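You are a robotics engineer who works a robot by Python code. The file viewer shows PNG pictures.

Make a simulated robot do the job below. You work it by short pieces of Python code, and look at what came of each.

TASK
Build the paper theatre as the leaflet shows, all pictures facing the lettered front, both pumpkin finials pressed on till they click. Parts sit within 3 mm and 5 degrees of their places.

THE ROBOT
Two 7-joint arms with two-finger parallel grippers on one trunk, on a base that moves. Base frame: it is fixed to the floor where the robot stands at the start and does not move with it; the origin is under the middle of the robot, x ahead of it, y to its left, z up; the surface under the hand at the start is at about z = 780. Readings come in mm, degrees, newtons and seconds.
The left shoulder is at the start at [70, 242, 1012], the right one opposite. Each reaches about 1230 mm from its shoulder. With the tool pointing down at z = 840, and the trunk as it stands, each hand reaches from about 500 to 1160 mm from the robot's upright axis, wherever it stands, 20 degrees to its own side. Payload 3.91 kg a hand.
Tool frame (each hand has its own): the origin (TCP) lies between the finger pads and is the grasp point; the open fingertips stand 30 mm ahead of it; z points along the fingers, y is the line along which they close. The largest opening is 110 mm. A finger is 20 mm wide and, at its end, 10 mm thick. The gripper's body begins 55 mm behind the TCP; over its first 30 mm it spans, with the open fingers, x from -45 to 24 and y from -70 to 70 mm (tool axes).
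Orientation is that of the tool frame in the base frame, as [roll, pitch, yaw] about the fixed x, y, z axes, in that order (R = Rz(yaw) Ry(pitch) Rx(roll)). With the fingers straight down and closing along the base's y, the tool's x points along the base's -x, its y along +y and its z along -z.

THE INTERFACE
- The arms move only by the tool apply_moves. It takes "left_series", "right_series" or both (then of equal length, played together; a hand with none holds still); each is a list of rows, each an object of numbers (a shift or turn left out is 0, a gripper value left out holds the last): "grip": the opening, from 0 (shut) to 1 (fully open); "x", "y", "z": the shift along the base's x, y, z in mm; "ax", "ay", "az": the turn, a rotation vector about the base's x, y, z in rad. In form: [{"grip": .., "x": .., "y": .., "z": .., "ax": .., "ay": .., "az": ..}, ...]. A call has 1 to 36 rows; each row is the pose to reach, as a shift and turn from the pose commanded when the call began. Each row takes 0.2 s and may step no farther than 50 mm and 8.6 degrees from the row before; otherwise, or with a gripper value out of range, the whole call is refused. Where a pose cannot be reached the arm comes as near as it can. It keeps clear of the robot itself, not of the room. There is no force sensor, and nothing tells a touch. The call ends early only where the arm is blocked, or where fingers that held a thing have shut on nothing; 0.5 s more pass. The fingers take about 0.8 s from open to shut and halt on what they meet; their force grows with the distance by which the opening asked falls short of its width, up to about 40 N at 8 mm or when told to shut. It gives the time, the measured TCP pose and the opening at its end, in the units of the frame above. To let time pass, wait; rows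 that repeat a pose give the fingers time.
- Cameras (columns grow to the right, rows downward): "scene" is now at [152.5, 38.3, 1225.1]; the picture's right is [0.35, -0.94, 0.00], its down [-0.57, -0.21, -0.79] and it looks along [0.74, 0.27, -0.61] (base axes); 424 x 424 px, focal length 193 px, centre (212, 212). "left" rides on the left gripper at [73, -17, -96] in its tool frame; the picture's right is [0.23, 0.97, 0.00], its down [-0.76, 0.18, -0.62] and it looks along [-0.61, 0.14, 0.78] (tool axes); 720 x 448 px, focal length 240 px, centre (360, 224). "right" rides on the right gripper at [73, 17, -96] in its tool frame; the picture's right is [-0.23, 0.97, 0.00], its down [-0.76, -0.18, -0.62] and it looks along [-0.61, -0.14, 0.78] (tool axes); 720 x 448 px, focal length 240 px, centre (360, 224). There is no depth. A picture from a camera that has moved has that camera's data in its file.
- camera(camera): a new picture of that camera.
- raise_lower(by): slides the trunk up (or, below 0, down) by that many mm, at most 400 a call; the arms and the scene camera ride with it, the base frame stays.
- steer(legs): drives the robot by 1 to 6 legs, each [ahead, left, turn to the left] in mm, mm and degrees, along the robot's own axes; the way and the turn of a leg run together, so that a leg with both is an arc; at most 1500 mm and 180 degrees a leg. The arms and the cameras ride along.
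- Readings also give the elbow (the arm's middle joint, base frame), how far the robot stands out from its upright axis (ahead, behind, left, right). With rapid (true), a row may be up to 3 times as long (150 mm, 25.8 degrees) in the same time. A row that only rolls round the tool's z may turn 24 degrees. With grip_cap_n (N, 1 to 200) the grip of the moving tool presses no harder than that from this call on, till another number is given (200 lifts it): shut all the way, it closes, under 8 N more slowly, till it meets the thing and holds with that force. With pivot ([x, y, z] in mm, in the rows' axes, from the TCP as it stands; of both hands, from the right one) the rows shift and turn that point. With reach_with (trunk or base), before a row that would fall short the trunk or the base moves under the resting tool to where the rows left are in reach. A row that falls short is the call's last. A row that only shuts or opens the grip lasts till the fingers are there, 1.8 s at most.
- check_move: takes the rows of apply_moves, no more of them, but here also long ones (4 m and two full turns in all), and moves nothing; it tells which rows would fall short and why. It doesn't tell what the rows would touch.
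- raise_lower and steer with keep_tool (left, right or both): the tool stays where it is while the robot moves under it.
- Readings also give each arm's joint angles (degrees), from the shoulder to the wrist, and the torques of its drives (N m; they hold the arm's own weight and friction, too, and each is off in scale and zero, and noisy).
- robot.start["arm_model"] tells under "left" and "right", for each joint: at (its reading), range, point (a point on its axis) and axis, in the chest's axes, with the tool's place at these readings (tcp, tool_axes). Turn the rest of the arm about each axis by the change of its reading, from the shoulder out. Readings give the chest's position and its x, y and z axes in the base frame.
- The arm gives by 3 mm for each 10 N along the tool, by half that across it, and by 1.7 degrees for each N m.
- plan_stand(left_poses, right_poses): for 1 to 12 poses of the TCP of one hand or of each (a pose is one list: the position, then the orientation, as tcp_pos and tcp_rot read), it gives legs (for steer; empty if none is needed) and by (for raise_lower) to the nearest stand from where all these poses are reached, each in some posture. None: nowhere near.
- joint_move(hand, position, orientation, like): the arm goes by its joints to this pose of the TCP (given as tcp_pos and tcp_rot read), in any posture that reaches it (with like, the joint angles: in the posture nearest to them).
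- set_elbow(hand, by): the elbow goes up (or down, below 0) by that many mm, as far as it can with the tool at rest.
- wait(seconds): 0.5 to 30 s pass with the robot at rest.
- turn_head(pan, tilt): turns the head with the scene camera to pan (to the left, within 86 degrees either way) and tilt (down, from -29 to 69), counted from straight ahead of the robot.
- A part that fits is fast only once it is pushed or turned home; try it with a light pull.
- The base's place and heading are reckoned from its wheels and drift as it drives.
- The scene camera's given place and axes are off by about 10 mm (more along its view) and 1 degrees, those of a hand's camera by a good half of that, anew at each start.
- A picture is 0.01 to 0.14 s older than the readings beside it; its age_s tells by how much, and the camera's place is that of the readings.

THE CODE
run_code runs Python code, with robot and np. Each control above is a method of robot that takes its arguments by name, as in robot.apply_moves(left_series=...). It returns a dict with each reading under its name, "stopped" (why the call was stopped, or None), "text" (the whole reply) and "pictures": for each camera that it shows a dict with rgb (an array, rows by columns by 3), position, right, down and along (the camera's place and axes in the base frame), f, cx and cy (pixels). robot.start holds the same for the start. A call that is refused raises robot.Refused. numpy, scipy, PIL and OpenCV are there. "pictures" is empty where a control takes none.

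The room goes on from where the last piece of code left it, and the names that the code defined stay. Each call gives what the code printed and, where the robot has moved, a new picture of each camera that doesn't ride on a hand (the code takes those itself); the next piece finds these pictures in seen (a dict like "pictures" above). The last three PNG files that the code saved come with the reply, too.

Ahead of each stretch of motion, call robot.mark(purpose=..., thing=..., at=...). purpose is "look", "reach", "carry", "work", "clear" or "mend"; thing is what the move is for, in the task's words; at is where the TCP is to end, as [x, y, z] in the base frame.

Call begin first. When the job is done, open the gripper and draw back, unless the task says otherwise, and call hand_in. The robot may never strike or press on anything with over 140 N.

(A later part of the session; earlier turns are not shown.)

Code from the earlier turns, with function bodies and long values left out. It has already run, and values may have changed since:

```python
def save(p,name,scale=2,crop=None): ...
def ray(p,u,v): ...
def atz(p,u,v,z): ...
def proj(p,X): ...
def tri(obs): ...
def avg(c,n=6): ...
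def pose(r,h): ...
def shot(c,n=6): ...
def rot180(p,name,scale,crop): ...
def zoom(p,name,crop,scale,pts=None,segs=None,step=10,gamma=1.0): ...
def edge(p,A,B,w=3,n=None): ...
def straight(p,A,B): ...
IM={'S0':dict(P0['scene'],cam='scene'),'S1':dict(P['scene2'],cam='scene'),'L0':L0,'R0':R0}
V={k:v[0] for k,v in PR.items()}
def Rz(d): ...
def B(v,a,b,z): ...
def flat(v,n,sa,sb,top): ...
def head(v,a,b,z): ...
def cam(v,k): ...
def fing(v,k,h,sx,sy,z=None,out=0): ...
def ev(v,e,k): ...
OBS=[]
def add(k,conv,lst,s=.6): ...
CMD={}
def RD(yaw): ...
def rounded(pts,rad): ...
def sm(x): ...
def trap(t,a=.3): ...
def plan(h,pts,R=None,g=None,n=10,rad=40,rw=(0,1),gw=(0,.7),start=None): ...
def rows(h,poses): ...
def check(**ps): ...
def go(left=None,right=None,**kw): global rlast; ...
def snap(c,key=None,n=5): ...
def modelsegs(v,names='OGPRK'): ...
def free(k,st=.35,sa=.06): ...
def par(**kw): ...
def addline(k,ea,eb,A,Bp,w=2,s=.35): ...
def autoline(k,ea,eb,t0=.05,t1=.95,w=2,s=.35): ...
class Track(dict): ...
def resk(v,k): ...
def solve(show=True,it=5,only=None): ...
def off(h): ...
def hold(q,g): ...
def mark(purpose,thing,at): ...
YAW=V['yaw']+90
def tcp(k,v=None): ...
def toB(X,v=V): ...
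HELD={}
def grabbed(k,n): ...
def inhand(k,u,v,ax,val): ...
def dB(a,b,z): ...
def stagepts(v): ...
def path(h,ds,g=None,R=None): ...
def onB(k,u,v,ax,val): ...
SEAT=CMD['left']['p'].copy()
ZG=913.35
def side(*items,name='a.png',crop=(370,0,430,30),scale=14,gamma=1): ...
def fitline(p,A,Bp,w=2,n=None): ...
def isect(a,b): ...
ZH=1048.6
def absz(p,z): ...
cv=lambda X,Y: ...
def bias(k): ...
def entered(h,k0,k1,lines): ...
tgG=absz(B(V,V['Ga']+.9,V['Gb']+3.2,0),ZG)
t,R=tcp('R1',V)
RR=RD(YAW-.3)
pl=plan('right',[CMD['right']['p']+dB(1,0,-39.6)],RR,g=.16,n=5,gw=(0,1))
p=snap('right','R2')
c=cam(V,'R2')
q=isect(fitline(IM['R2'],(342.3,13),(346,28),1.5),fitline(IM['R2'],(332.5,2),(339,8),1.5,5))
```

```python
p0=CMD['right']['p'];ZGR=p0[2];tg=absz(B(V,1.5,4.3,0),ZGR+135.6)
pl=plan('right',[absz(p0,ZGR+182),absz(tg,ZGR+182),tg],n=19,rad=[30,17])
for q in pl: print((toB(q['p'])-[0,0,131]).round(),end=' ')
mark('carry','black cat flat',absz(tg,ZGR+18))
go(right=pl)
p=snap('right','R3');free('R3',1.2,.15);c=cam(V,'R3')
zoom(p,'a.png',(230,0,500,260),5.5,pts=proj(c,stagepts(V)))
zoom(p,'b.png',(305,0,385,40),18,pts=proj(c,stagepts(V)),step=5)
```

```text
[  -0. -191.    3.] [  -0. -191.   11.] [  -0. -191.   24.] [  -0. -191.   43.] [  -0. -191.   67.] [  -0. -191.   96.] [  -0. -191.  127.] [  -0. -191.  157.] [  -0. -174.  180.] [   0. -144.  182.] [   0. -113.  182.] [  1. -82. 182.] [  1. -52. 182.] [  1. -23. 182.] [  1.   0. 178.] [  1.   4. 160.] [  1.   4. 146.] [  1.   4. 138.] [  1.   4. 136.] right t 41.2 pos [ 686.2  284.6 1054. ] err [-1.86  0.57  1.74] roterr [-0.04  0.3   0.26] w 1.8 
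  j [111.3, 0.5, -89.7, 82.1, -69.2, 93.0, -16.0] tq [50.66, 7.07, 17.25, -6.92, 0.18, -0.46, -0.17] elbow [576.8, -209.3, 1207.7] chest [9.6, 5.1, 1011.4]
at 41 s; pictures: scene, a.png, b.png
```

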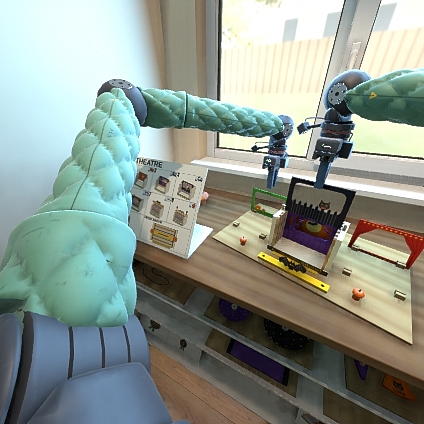

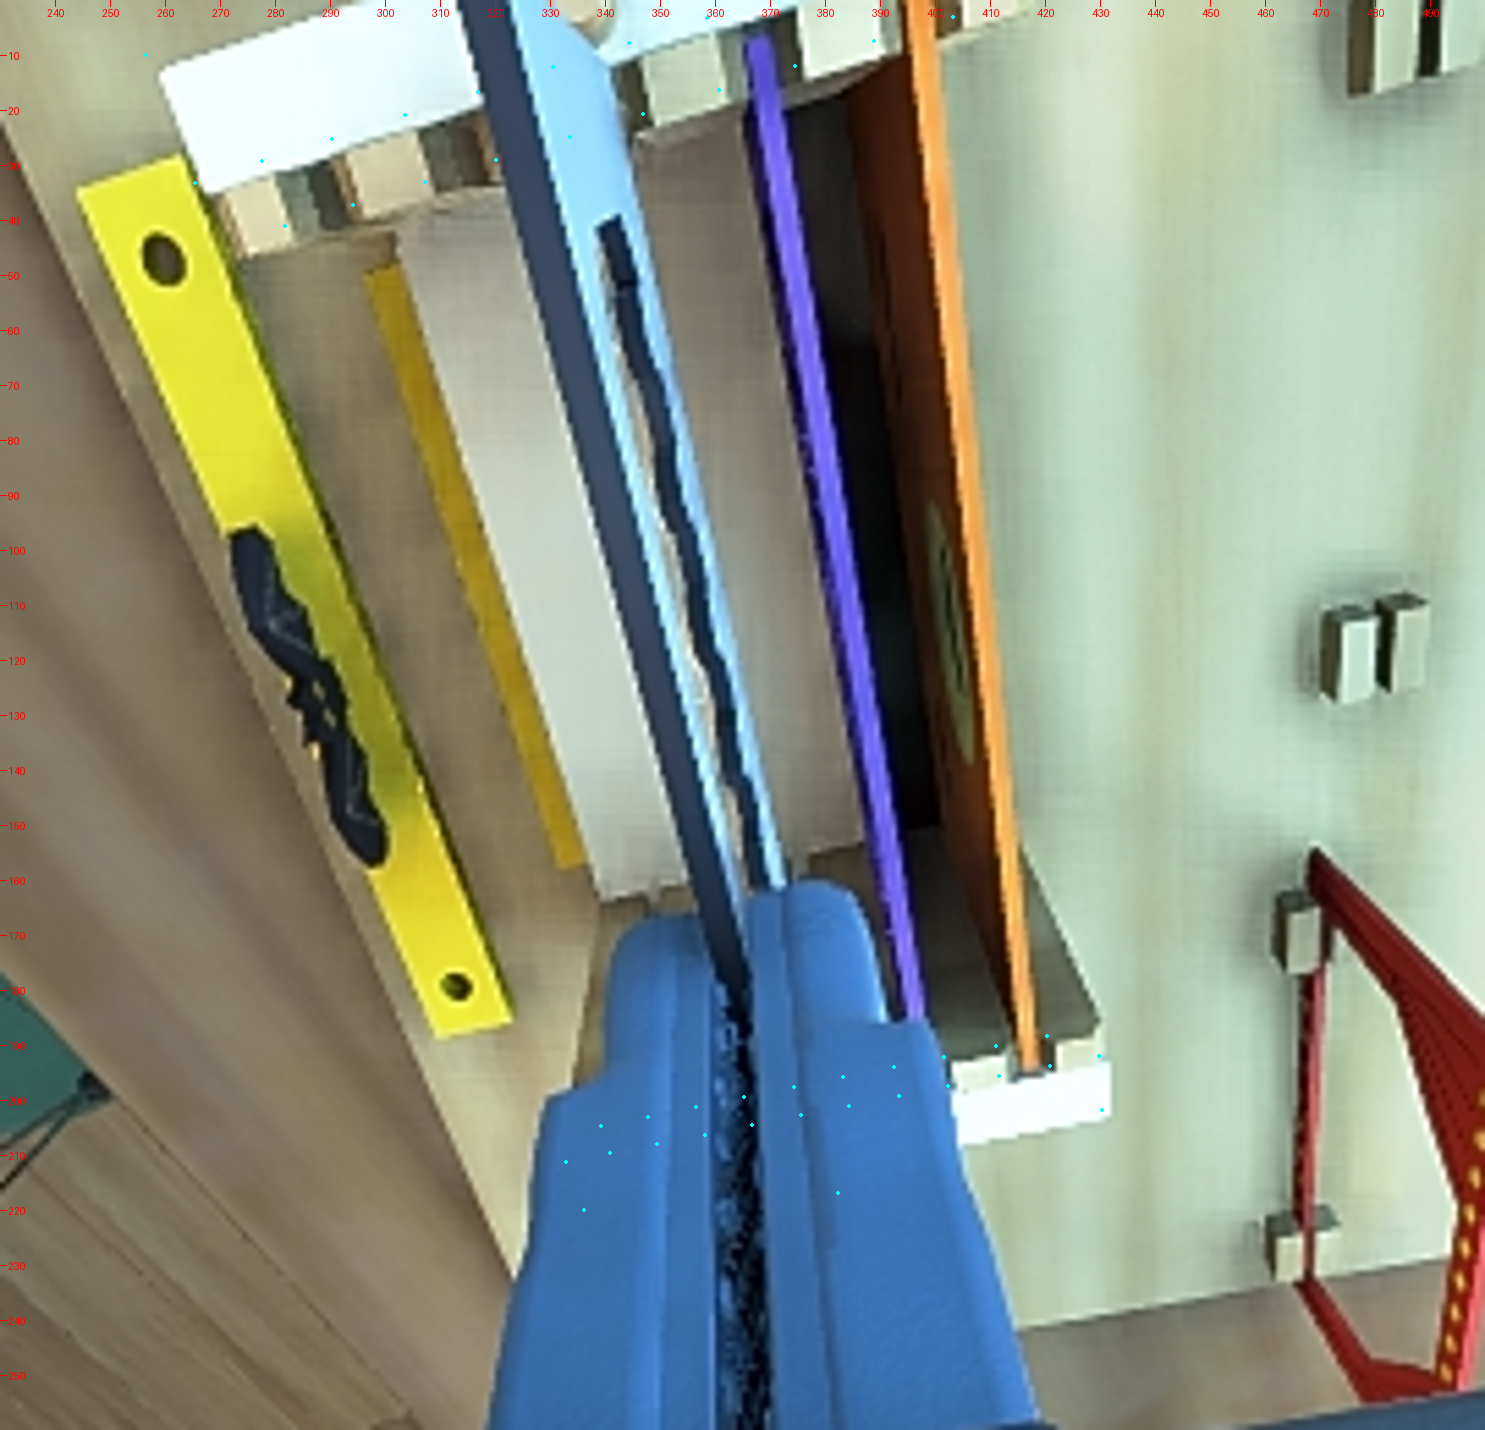

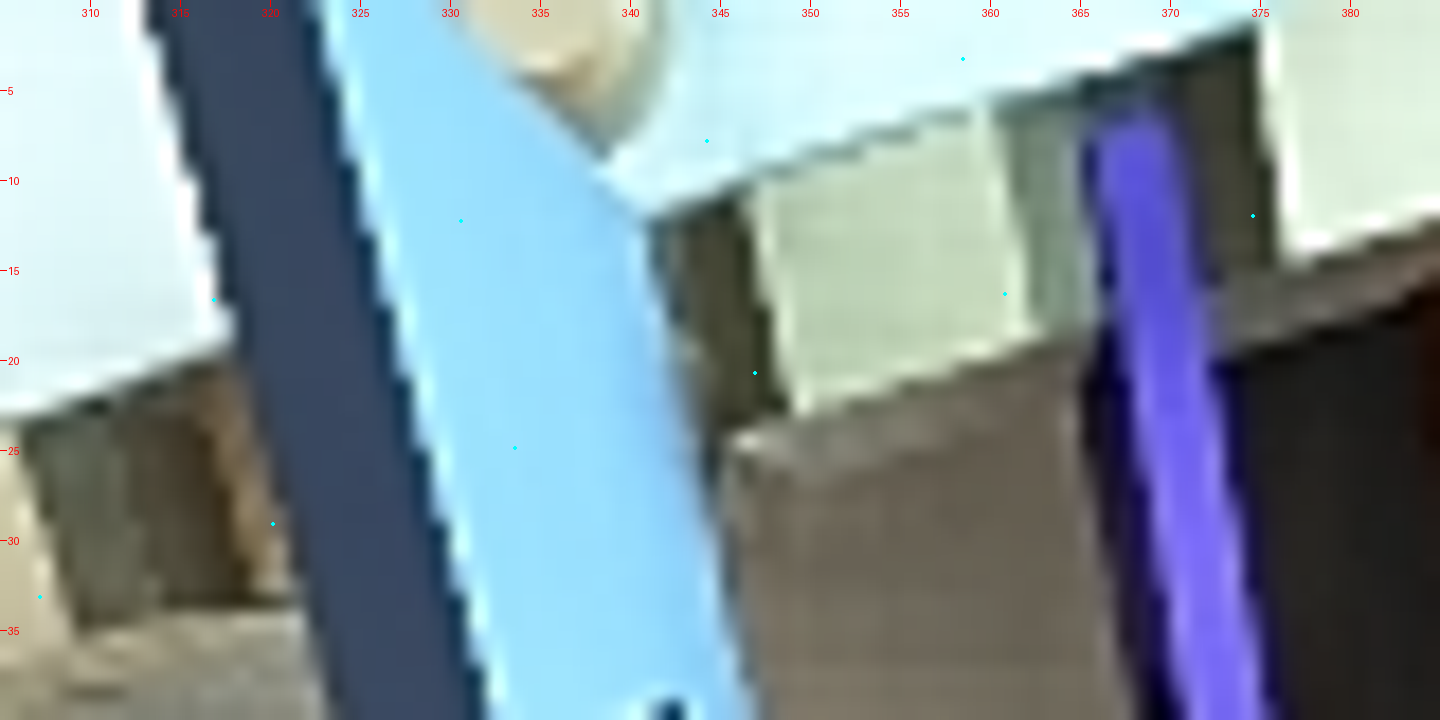

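```python
cv=lambda X,Y:(230+X/5.5,Y/5.5)
add('R3',cv,[("B(-SD,SW,SH)",159,73),("B(-SD,WI,SH)",207,195),("B(SD,-SW,SH)",1112,1116),("B(SD,-WI,SH)",1109,1061),("H(0,PB,HT)",165,259),("H(0,-PB,HT)",456,987),("H(-HW,HL,HT)",76,188),("H(-HW,-HL,HT)",439,1039),("H(HW,-HL,HT)",513,1021),("F('R',-1,1,0)",1310,847),("B(-2*pit-FUN,RI,SH)",295,240),("B(-2*pit+FUN,RI,SH)",362,218)],.45)
add('R3',lambda X,Y:(305+X/18,Y/18),[("B(-pit-FUN+2*FUN-2*FUN,RI,SH)",76,636),("B(FUN,RI,SH)",790,420),("B(pit-FUN,RI,SH)",1038,341),("B(pit+FUN,RI,SH)",1283,266),("B(pit+FUN,WI,SH)",1256,24),("B(FUN,WI,SH)",746,181)],.4)
autoline('R3',"B(ba0,60,0)","B(ba0,-260,0)",.05,.9,4)
solve(only=['R3','right','X','Y','Z','yaw','W','F','RI','SH','pit'])
k='R3';t,R=tcp(k,V);bias(k)
q=isect(fitline(IM[k],(341.7,16),(352,62),2),fitline(IM[k],(331,1.5),(337.5,8),1.5,5));cb=inhand(k,*q,2,130.7);print(q,cb,toB(t+R@cb),toB(t+R@(cb-[162.3,0,-.9])))
print('wall',onB(k,344,11.1,2,V['SH']),'purple end',onB(k,368,6.3,2,131),'orange right end',onB(k,*cv(1028,1070),2,131))
print(toB(t+R@[76,-.35,18]),toB(t+R@[-86,-.1,18]))
```

```text
right_tx=-4.14±0.7 right_rx=-0.23±0.1 right_ty=4.32±0.9 right_ry=0.16±0.1 right_tz=11.76±1.1 right_rz=0.49±0.1 right_f=0.31±0.2 X=687.20±0.3 Y=279.47±0.3 Z=785.52±1.2 yaw=8.32±0.1 FW=162.45±0.3 FH=112.93±0.4 FT=3.01±0.1 Fz=0.16±0.3 SH=133.15±0.4 WI=82.10±0.2 RI=75.07±0.1 pit=20.09±0.1 FUN=4.97±0.1 R3_dx=-0.40±0.7 R3_ax=0.01±0.1 R3_dy=0.99±0.7 R3_ay=0.14±0.1 R3_dz=-0.28±0.7 R3_az=-0.11±0.1
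  out S0 F('O',-1,-1,0) [1.4 0.5]
rms 0.502875568311545
R3 vis-cmd [-1.4  1.3  0.7] [0.1  0.34 0.14]
[340.53545395  11.41775207] [ 76.39046942   1.61279983 130.7       ] [  1.13350651  82.29771616 136.89792798] [  0.74333118 -80.00649812 135.71977644]
wall [  3.35  82.1  133.15] purple end [ 20.24  80.73 131.  ] orange right end [ 39.63 -81.6  131.  ]
[-1.69701675e-01  8.17071821e+01  2.49611151e+02] [ -0.30389107 -80.29925117 249.33205971]
at 41 s; pictures: none, as the robot has not moved
```

```python
z0=CMD['right']['p'][2]
go(right=path('right',[(.4,-1.25,-.7),(.4,-1.25,-3),(.4,-1.25,-8),(.4,-1.25,-12)]))
if entered('right','R3','R4',[((331,1.5),(336,6.5)),((323,3),(361,160))]):
    go(right=plan('right',[absz(CMD['right']['p']+dB(0,.4,0),z0-117.8)],n=8))
p=snap('right','R5');free('R5',1.2,.15);c=cam(V,'R5')
zoom(p,'a.png',(130,0,620,310),3.2,pts=proj(c,stagepts(V)))
s=snap('scene');zoom(s,'c.png',(250,150,424,320),7)
```

```text
right t 42.4 pos [ 687.4  283.3 1039.7] err [-1.24  0.44 -0.56] roterr [-0.16  0.38  0.26] w 2.2 
  j [110.6, 0.7, -90.1, 82.5, -69.7, 92.4, -15.9] tq [48.78, 4.87, 17.68, -6.76, 0.35, -0.1, -0.07] elbow [577.4, -211.5, 1202.8] chest [9.7, 5.0, 1011.4]
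edge shifts [0.19 0.02] dz -0.94 rot 0.26
right t 44.3 pos [686.8 284.4 935.9] err [-1.78  1.15  1.44] roterr [-0.24  0.27  0.26] w 1.8 
  j [105.0, 0.9, -94.4, 86.4, -75.0, 86.9, -13.7] tq [48.66, 4.92, 16.68, -4.47, 0.04, -0.26, 0.04] elbow [594.6, -215.1, 1149.2] chest [9.6, 5.0, 1011.4]
at 44 s; pictures: scene, a.png, c.png
```

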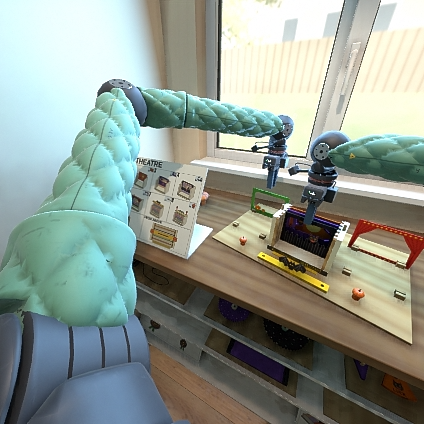

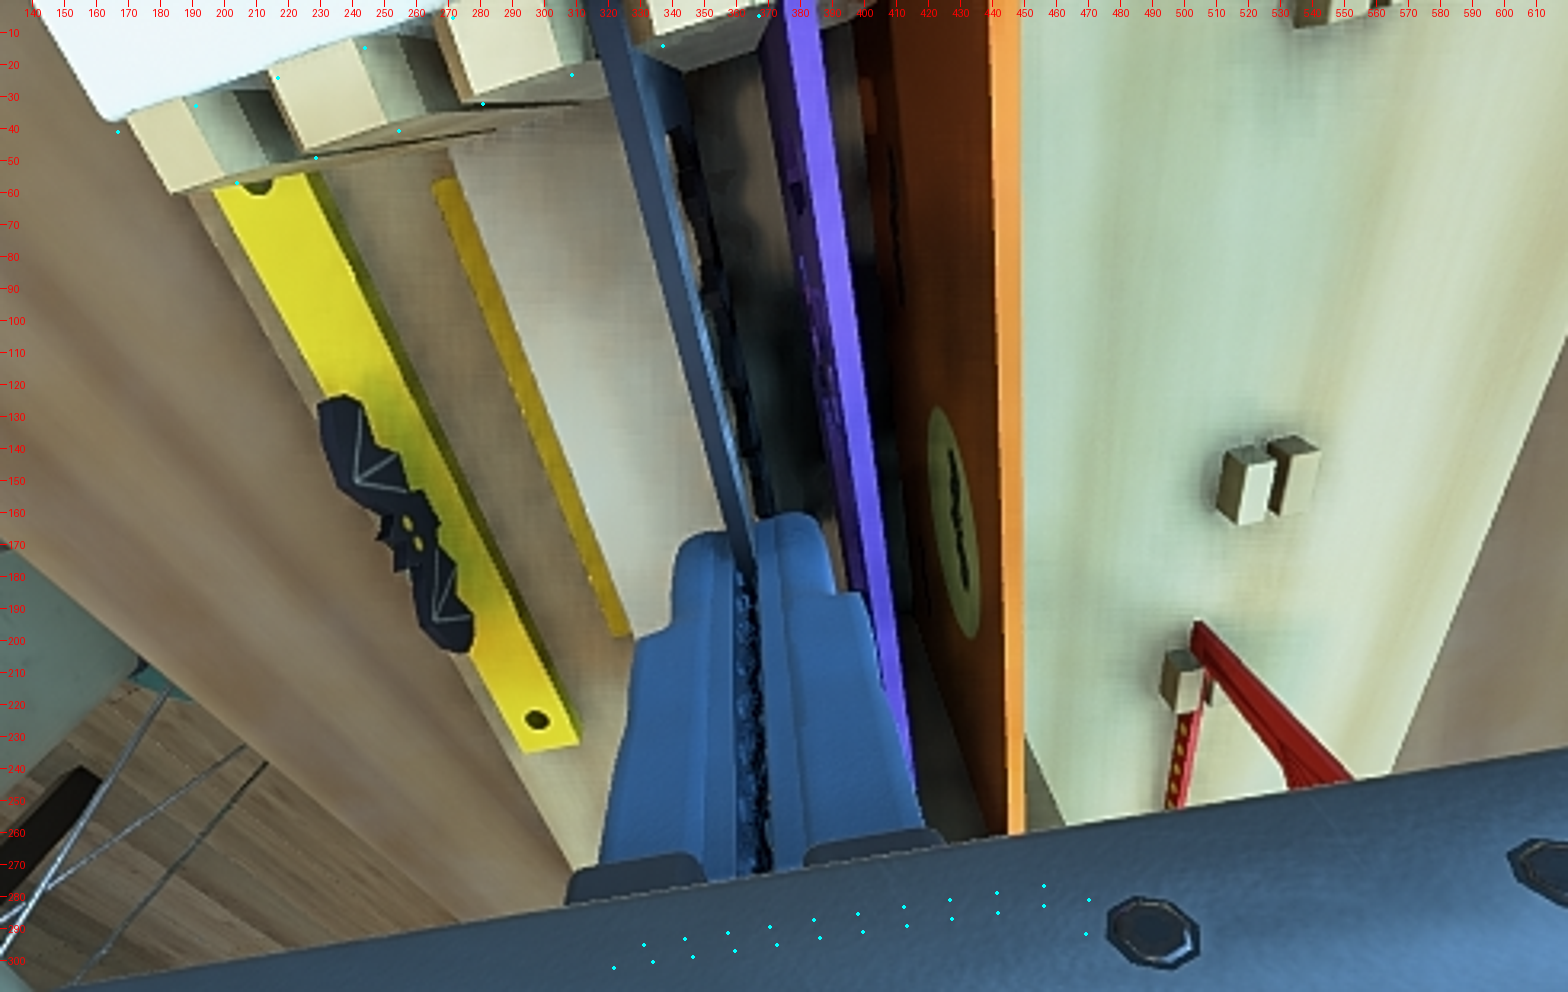

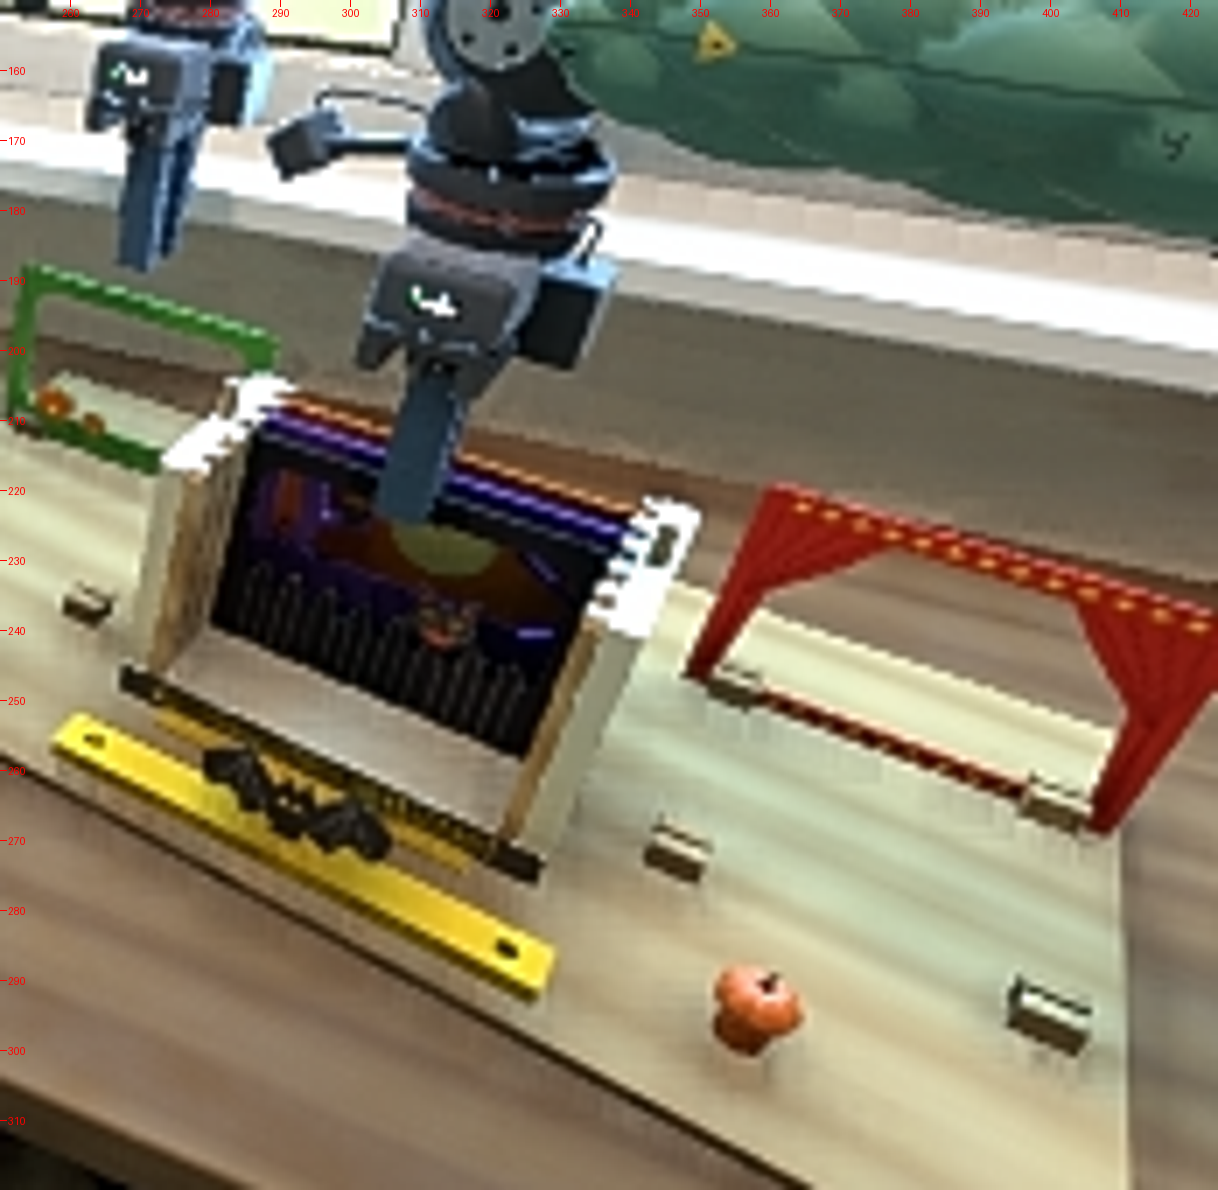

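```python
p0=CMD['right']['p'];SEATR=p0.copy();print(toB(p0));tgR=absz(B(V,141.9,V['Rb']+4.3,0),ZGR)
mark('clear','black cat flat',tgR+[0,0,40])
go(right=hold([CMD['right']],12.6/110))
pl=plan('right',[p0+dB(-2,0,62),absz(tgR,p0[2]+58),tgR+[0,0,40]],g=.2,n=12,rad=[38,30],gw=(.4,.8))
go(right=pl)
q=snap('right','R6');free('R6',1.2,.15)
zoom(q,'b.png',(0,0,720,330),2.2,segs=[proj(cam(V,'R6'),x) for x in modelsegs(V,'R')[:2]],step=20)
mark('reach','green pumpkin flat',tgG)
pl=plan('left',[tgG],g=.16,n=5,gw=(0,1))
go(left=pl+hold(pl,0))
p=snap('left','L12');free('L12',.8,.1);c=cam(V,'L12')
zoom(p,'a.png',(0,0,720,330),2.2,segs=[proj(c,q) for q in modelsegs(V,'G')],step=20)
side(IM['L7'],IM['L12'],gamma=.7,name='c.png')
```

```text
[  1.91349979   3.54039362 148.94633022]
right t 45.2 pos [687.  284.1 935.5] err [-1.58  0.85  1.04] roterr [ 0.11 -0.08  0.26] w 12.8 
  j [105.0, 1.1, -94.3, 86.7, -75.3, 86.5, -13.6] tq [49.38, 4.94, 17.38, -4.42, 0.3, -0.32, 0.01] elbow [597.4, -214.7, 1150.3] chest [9.6, 5.0, 1011.4]
right t 48.0 pos [853.6 112.  957.2] err [-1.68  1.17  0.54] roterr [-0.09 -0.11 -0.14] w 20.9 
  j [104.0, 12.8, -95.0, 77.3, -76.9, 90.8, -33.9] tq [54.71, 0.72, 17.76, -4.13, -0.03, -0.26, -0.03] elbow [591.9, -323.6, 1139.2] chest [10.0, 4.6, 1011.9]
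left t 50.1 pos [796.9 495.  914.9] err [-1.79 -1.38  1.55] roterr [-0.28 -0.14 -0.14] w 1.8 
  j [-47.8, 124.4, 41.2, 93.9, 111.6, -76.9, -55.9] tq [29.61, 13.35, 20.5, -7.83, -0.24, 0.62, -0.16] elbow [330.3, 676.8, 1210.5] chest [10.0, 4.5, 1011.9]
at 50 s; pictures: scene, a.png, t.png, c.png
```

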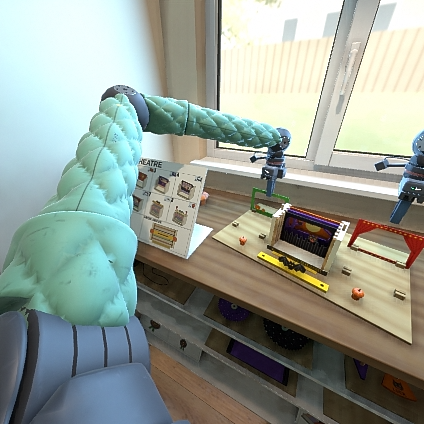

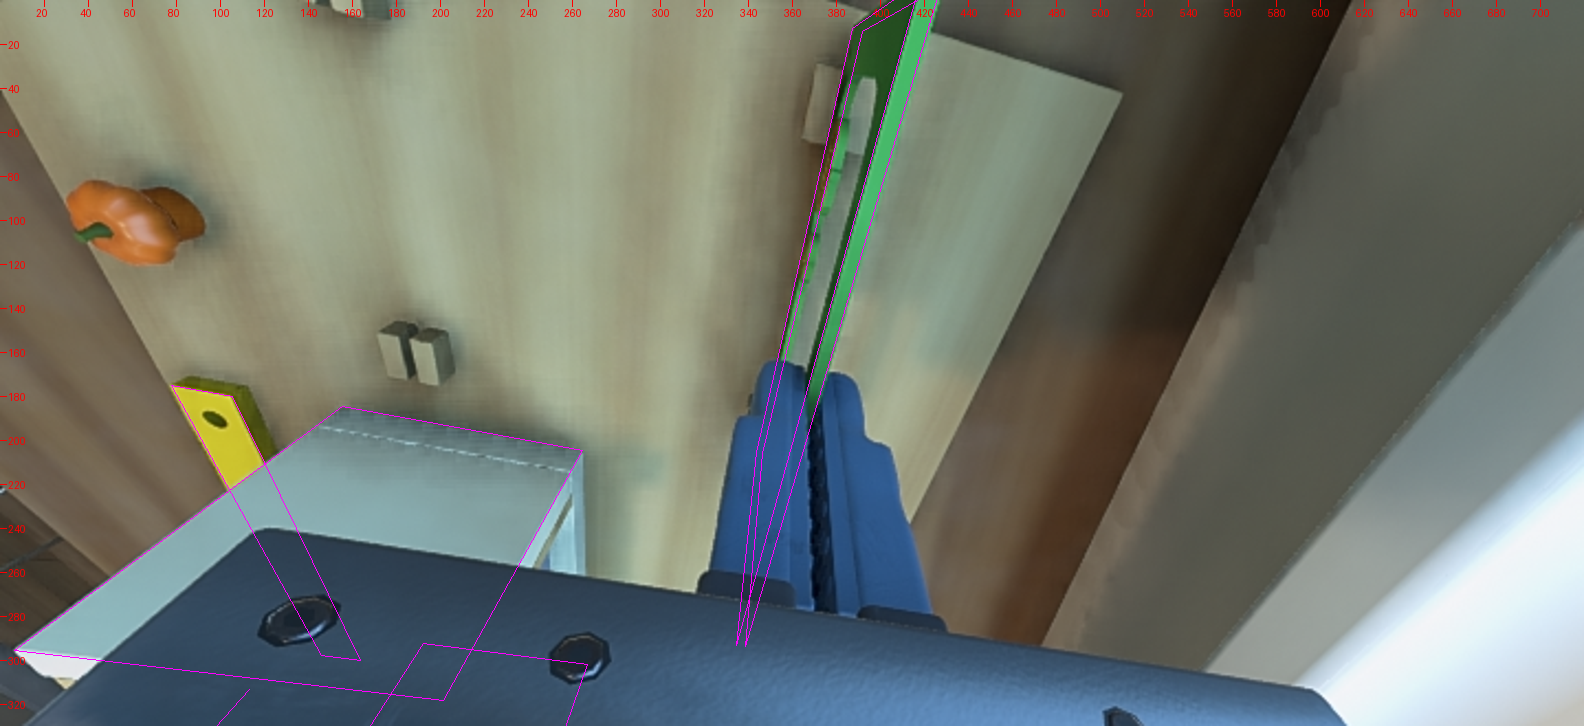

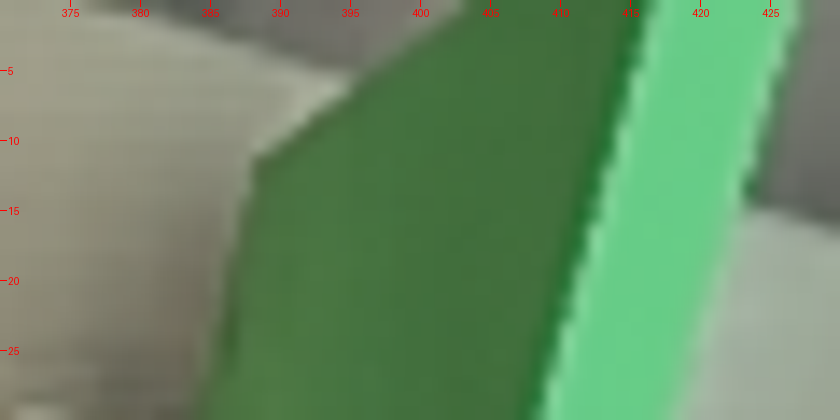

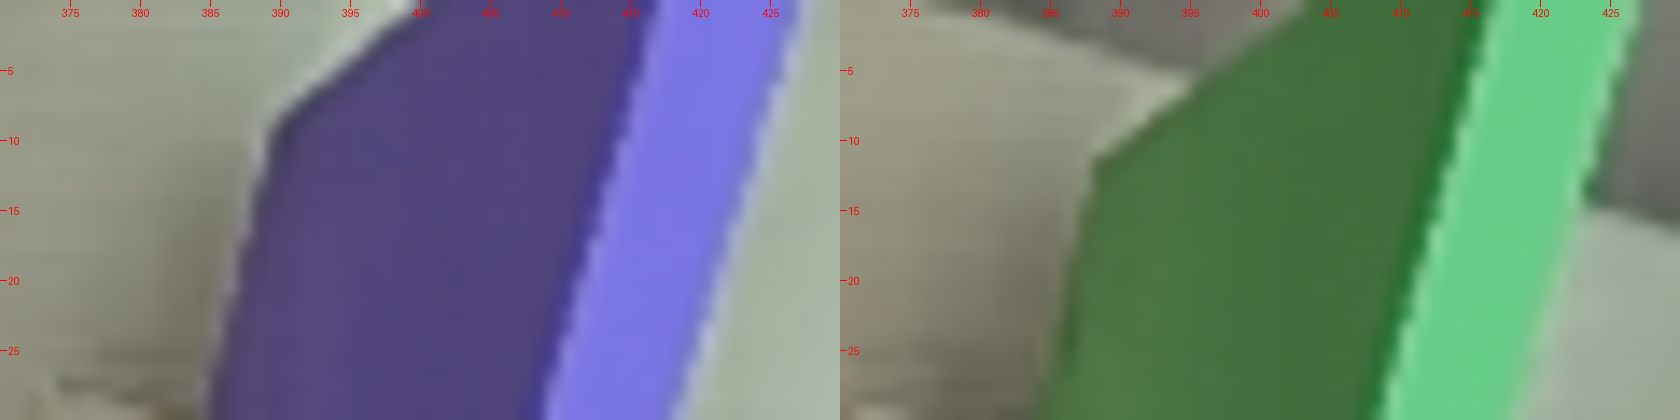

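```python
p0=CMD['left']['p'];tg=absz(B(V,-18.8,3.5,0),ZH)
pl=plan('left',[absz(p0,ZG+176),absz(tg,ZG+176),tg],n=19,rad=[50,20])
for q in pl: print((toB(q['p'])-[0,0,128]).round(),end=' ')
mark('carry','green pumpkin flat',absz(tg,SEAT[2]))
go(left=pl)
p=snap('left','L13');free('L13',.8,.1);c=cam(V,'L13')
zoom(p,'a.png',(230,0,500,260),5.5,pts=proj(c,stagepts(V)))
zoom(p,'b.png',(345,0,425,40),18,pts=proj(c,stagepts(V)),step=5)
```

```text
[142. 198.   3.] [142. 198.  12.] [142. 198.  26.] [142. 198.  47.] [142. 198.  73.] [142. 198. 105.] [141. 198. 138.] [131. 186. 167.] [111. 162. 176.] [ 90. 136. 176.] [ 69. 110. 176.] [ 48.  85. 176.] [ 27.  59. 176.] [  7.  34. 176.] [-10.  14. 175.] [-19.   4. 161.] [-19.   4. 147.] [-19.   4. 138.] [-19.   4. 135.] left t 54.4 pos [ 667.5  277.  1050.2] err [-0.59 -3.21  1.6 ] roterr [-0.18 -0.13 -0.14] w 1.8 
  j [-34.8, 131.3, 47.3, 113.9, 121.5, -80.5, -32.6] tq [24.92, 10.76, 16.68, -10.91, -0.14, 0.37, -0.33] elbow [307.3, 630.4, 1307.8] chest [9.8, 2.7, 1012.0]
at 54 s; pictures: scene, a.png, b.png
```

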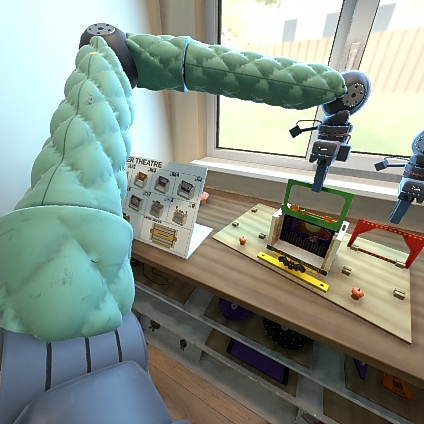

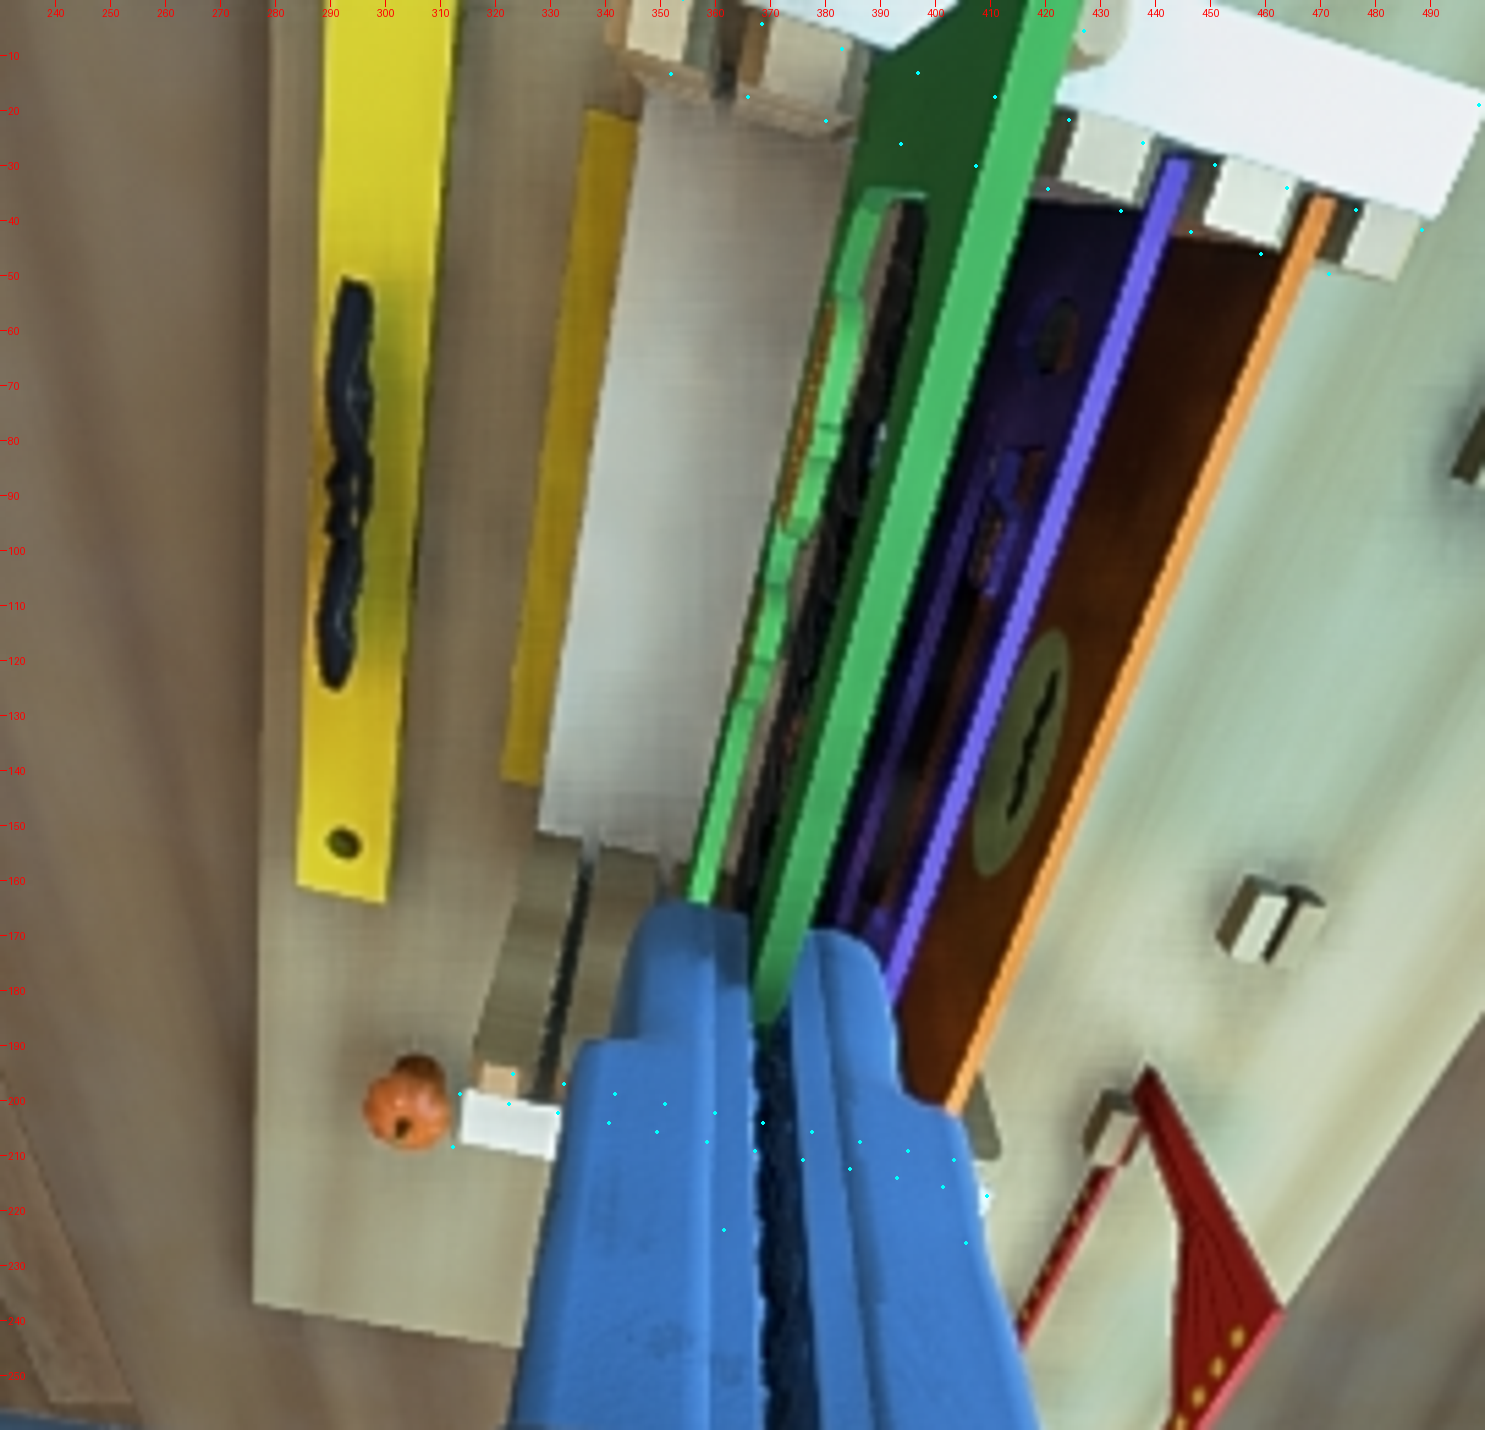

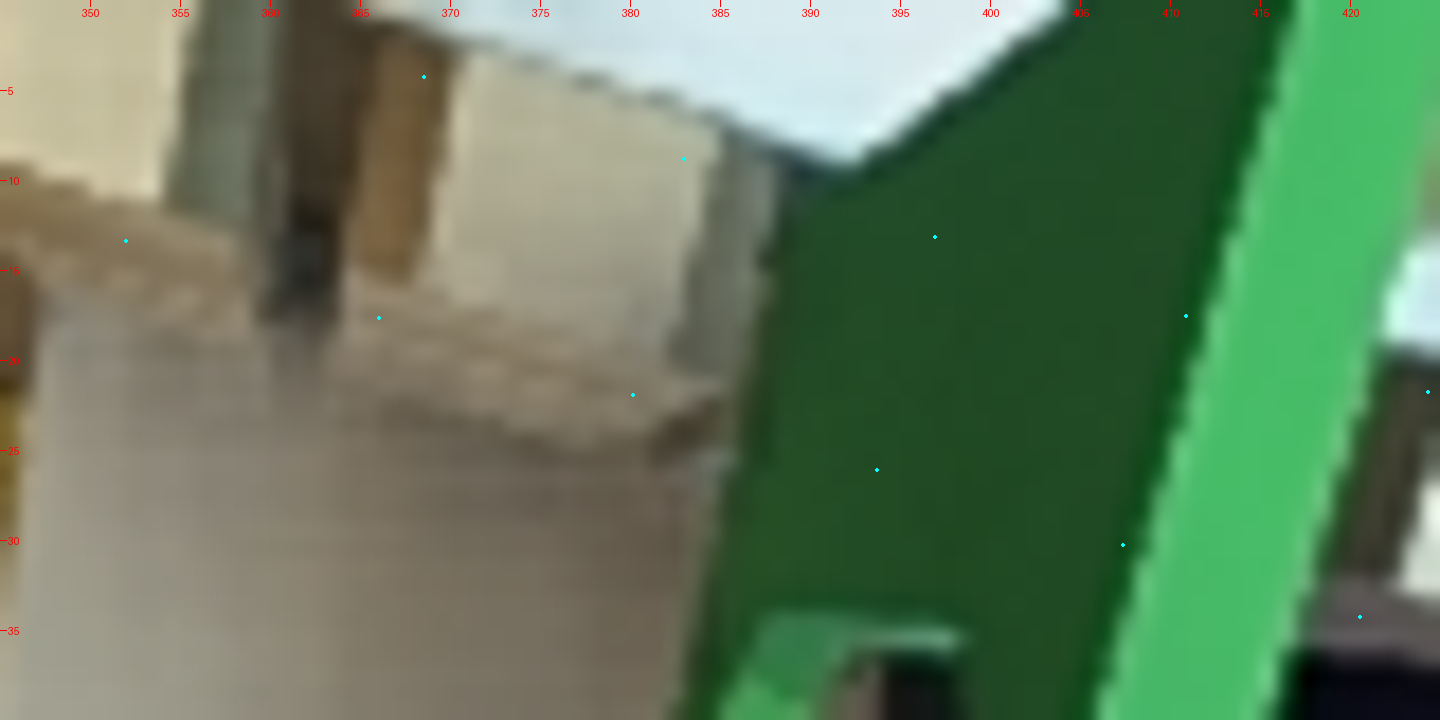

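```python
k='L13'
q=isect(fitline(IM[k],(387.5,17),(377,60)),fitline(IM[k],(394,8),(402,1.7),1.5,5));t,R=tcp(k,V);cb=inhand(k,*q,2,130.3)
w=edge(IM[k],(373,3.4),(388,8),1.5,4)
print(q,toB(t+R@cb),[onB(k,e[0],e[1],2,V['SH'])[1] for e in w])
go(left=path('left',[(.2,.75,-.7),(.2,.75,-3),(.2,.75,-8),(.2,.75,-12)]))
if entered('left','L13','L14',[((395,7.2),(402,1.7)),((416,3),(380,132))]):
    go(left=plan('left',[absz(CMD['left']['p'],SEAT[2])],n=8))
p=snap('left','L15');free('L15',.8,.1);c=cam(V,'L15')
zoom(p,'a.png',(130,0,620,310),3.2,pts=proj(c,stagepts(V)))
s=snap('scene');zoom(s,'c.png',(250,150,424,320),7)
q=snap('right','R6')
zoom(q,'b.png',(0,0,720,330),2.2,segs=[proj(cam(V,'R6'),x) for x in modelsegs(V,'R')[:2]],step=20)
```

```text
[388.54805028  12.11940786] [-21.03829912  81.19243851 135.08660153] [np.float64(83.75), np.float64(83.65), np.float64(83.76), np.float64(83.42)]
left t 55.5 pos [ 666.9  280.2 1037.1] err [-1.28 -0.78  0.5 ] roterr [ 0.03 -0.2  -0.14] w 1.8 
  j [-35.3, 131.2, 46.8, 114.4, 120.7, -79.5, -32.3] tq [26.24, 10.9, 17.53, -11.36, -0.19, 0.43, -0.14] elbow [309.2, 632.0, 1306.8] chest [9.9, 2.7, 1012.0]
edge shifts [0.   0.02] dz 0.89 rot 0.1
left t 57.4 pos [666.9 279.8 932.7] err [-1.28 -1.18  1.55] roterr [ 0.03 -0.2  -0.14] w 1.8 
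  j [-41.3, 130.9, 43.1, 118.3, 113.6, -71.2, -29.3] tq [29.12, 9.92, 17.18, -10.46, -0.15, 0.43, -0.43] elbow [335.7, 636.7, 1274.5] chest [9.7, 3.4, 1010.8]
at 57 s; pictures: scene, a.png, c.png, b.png
```

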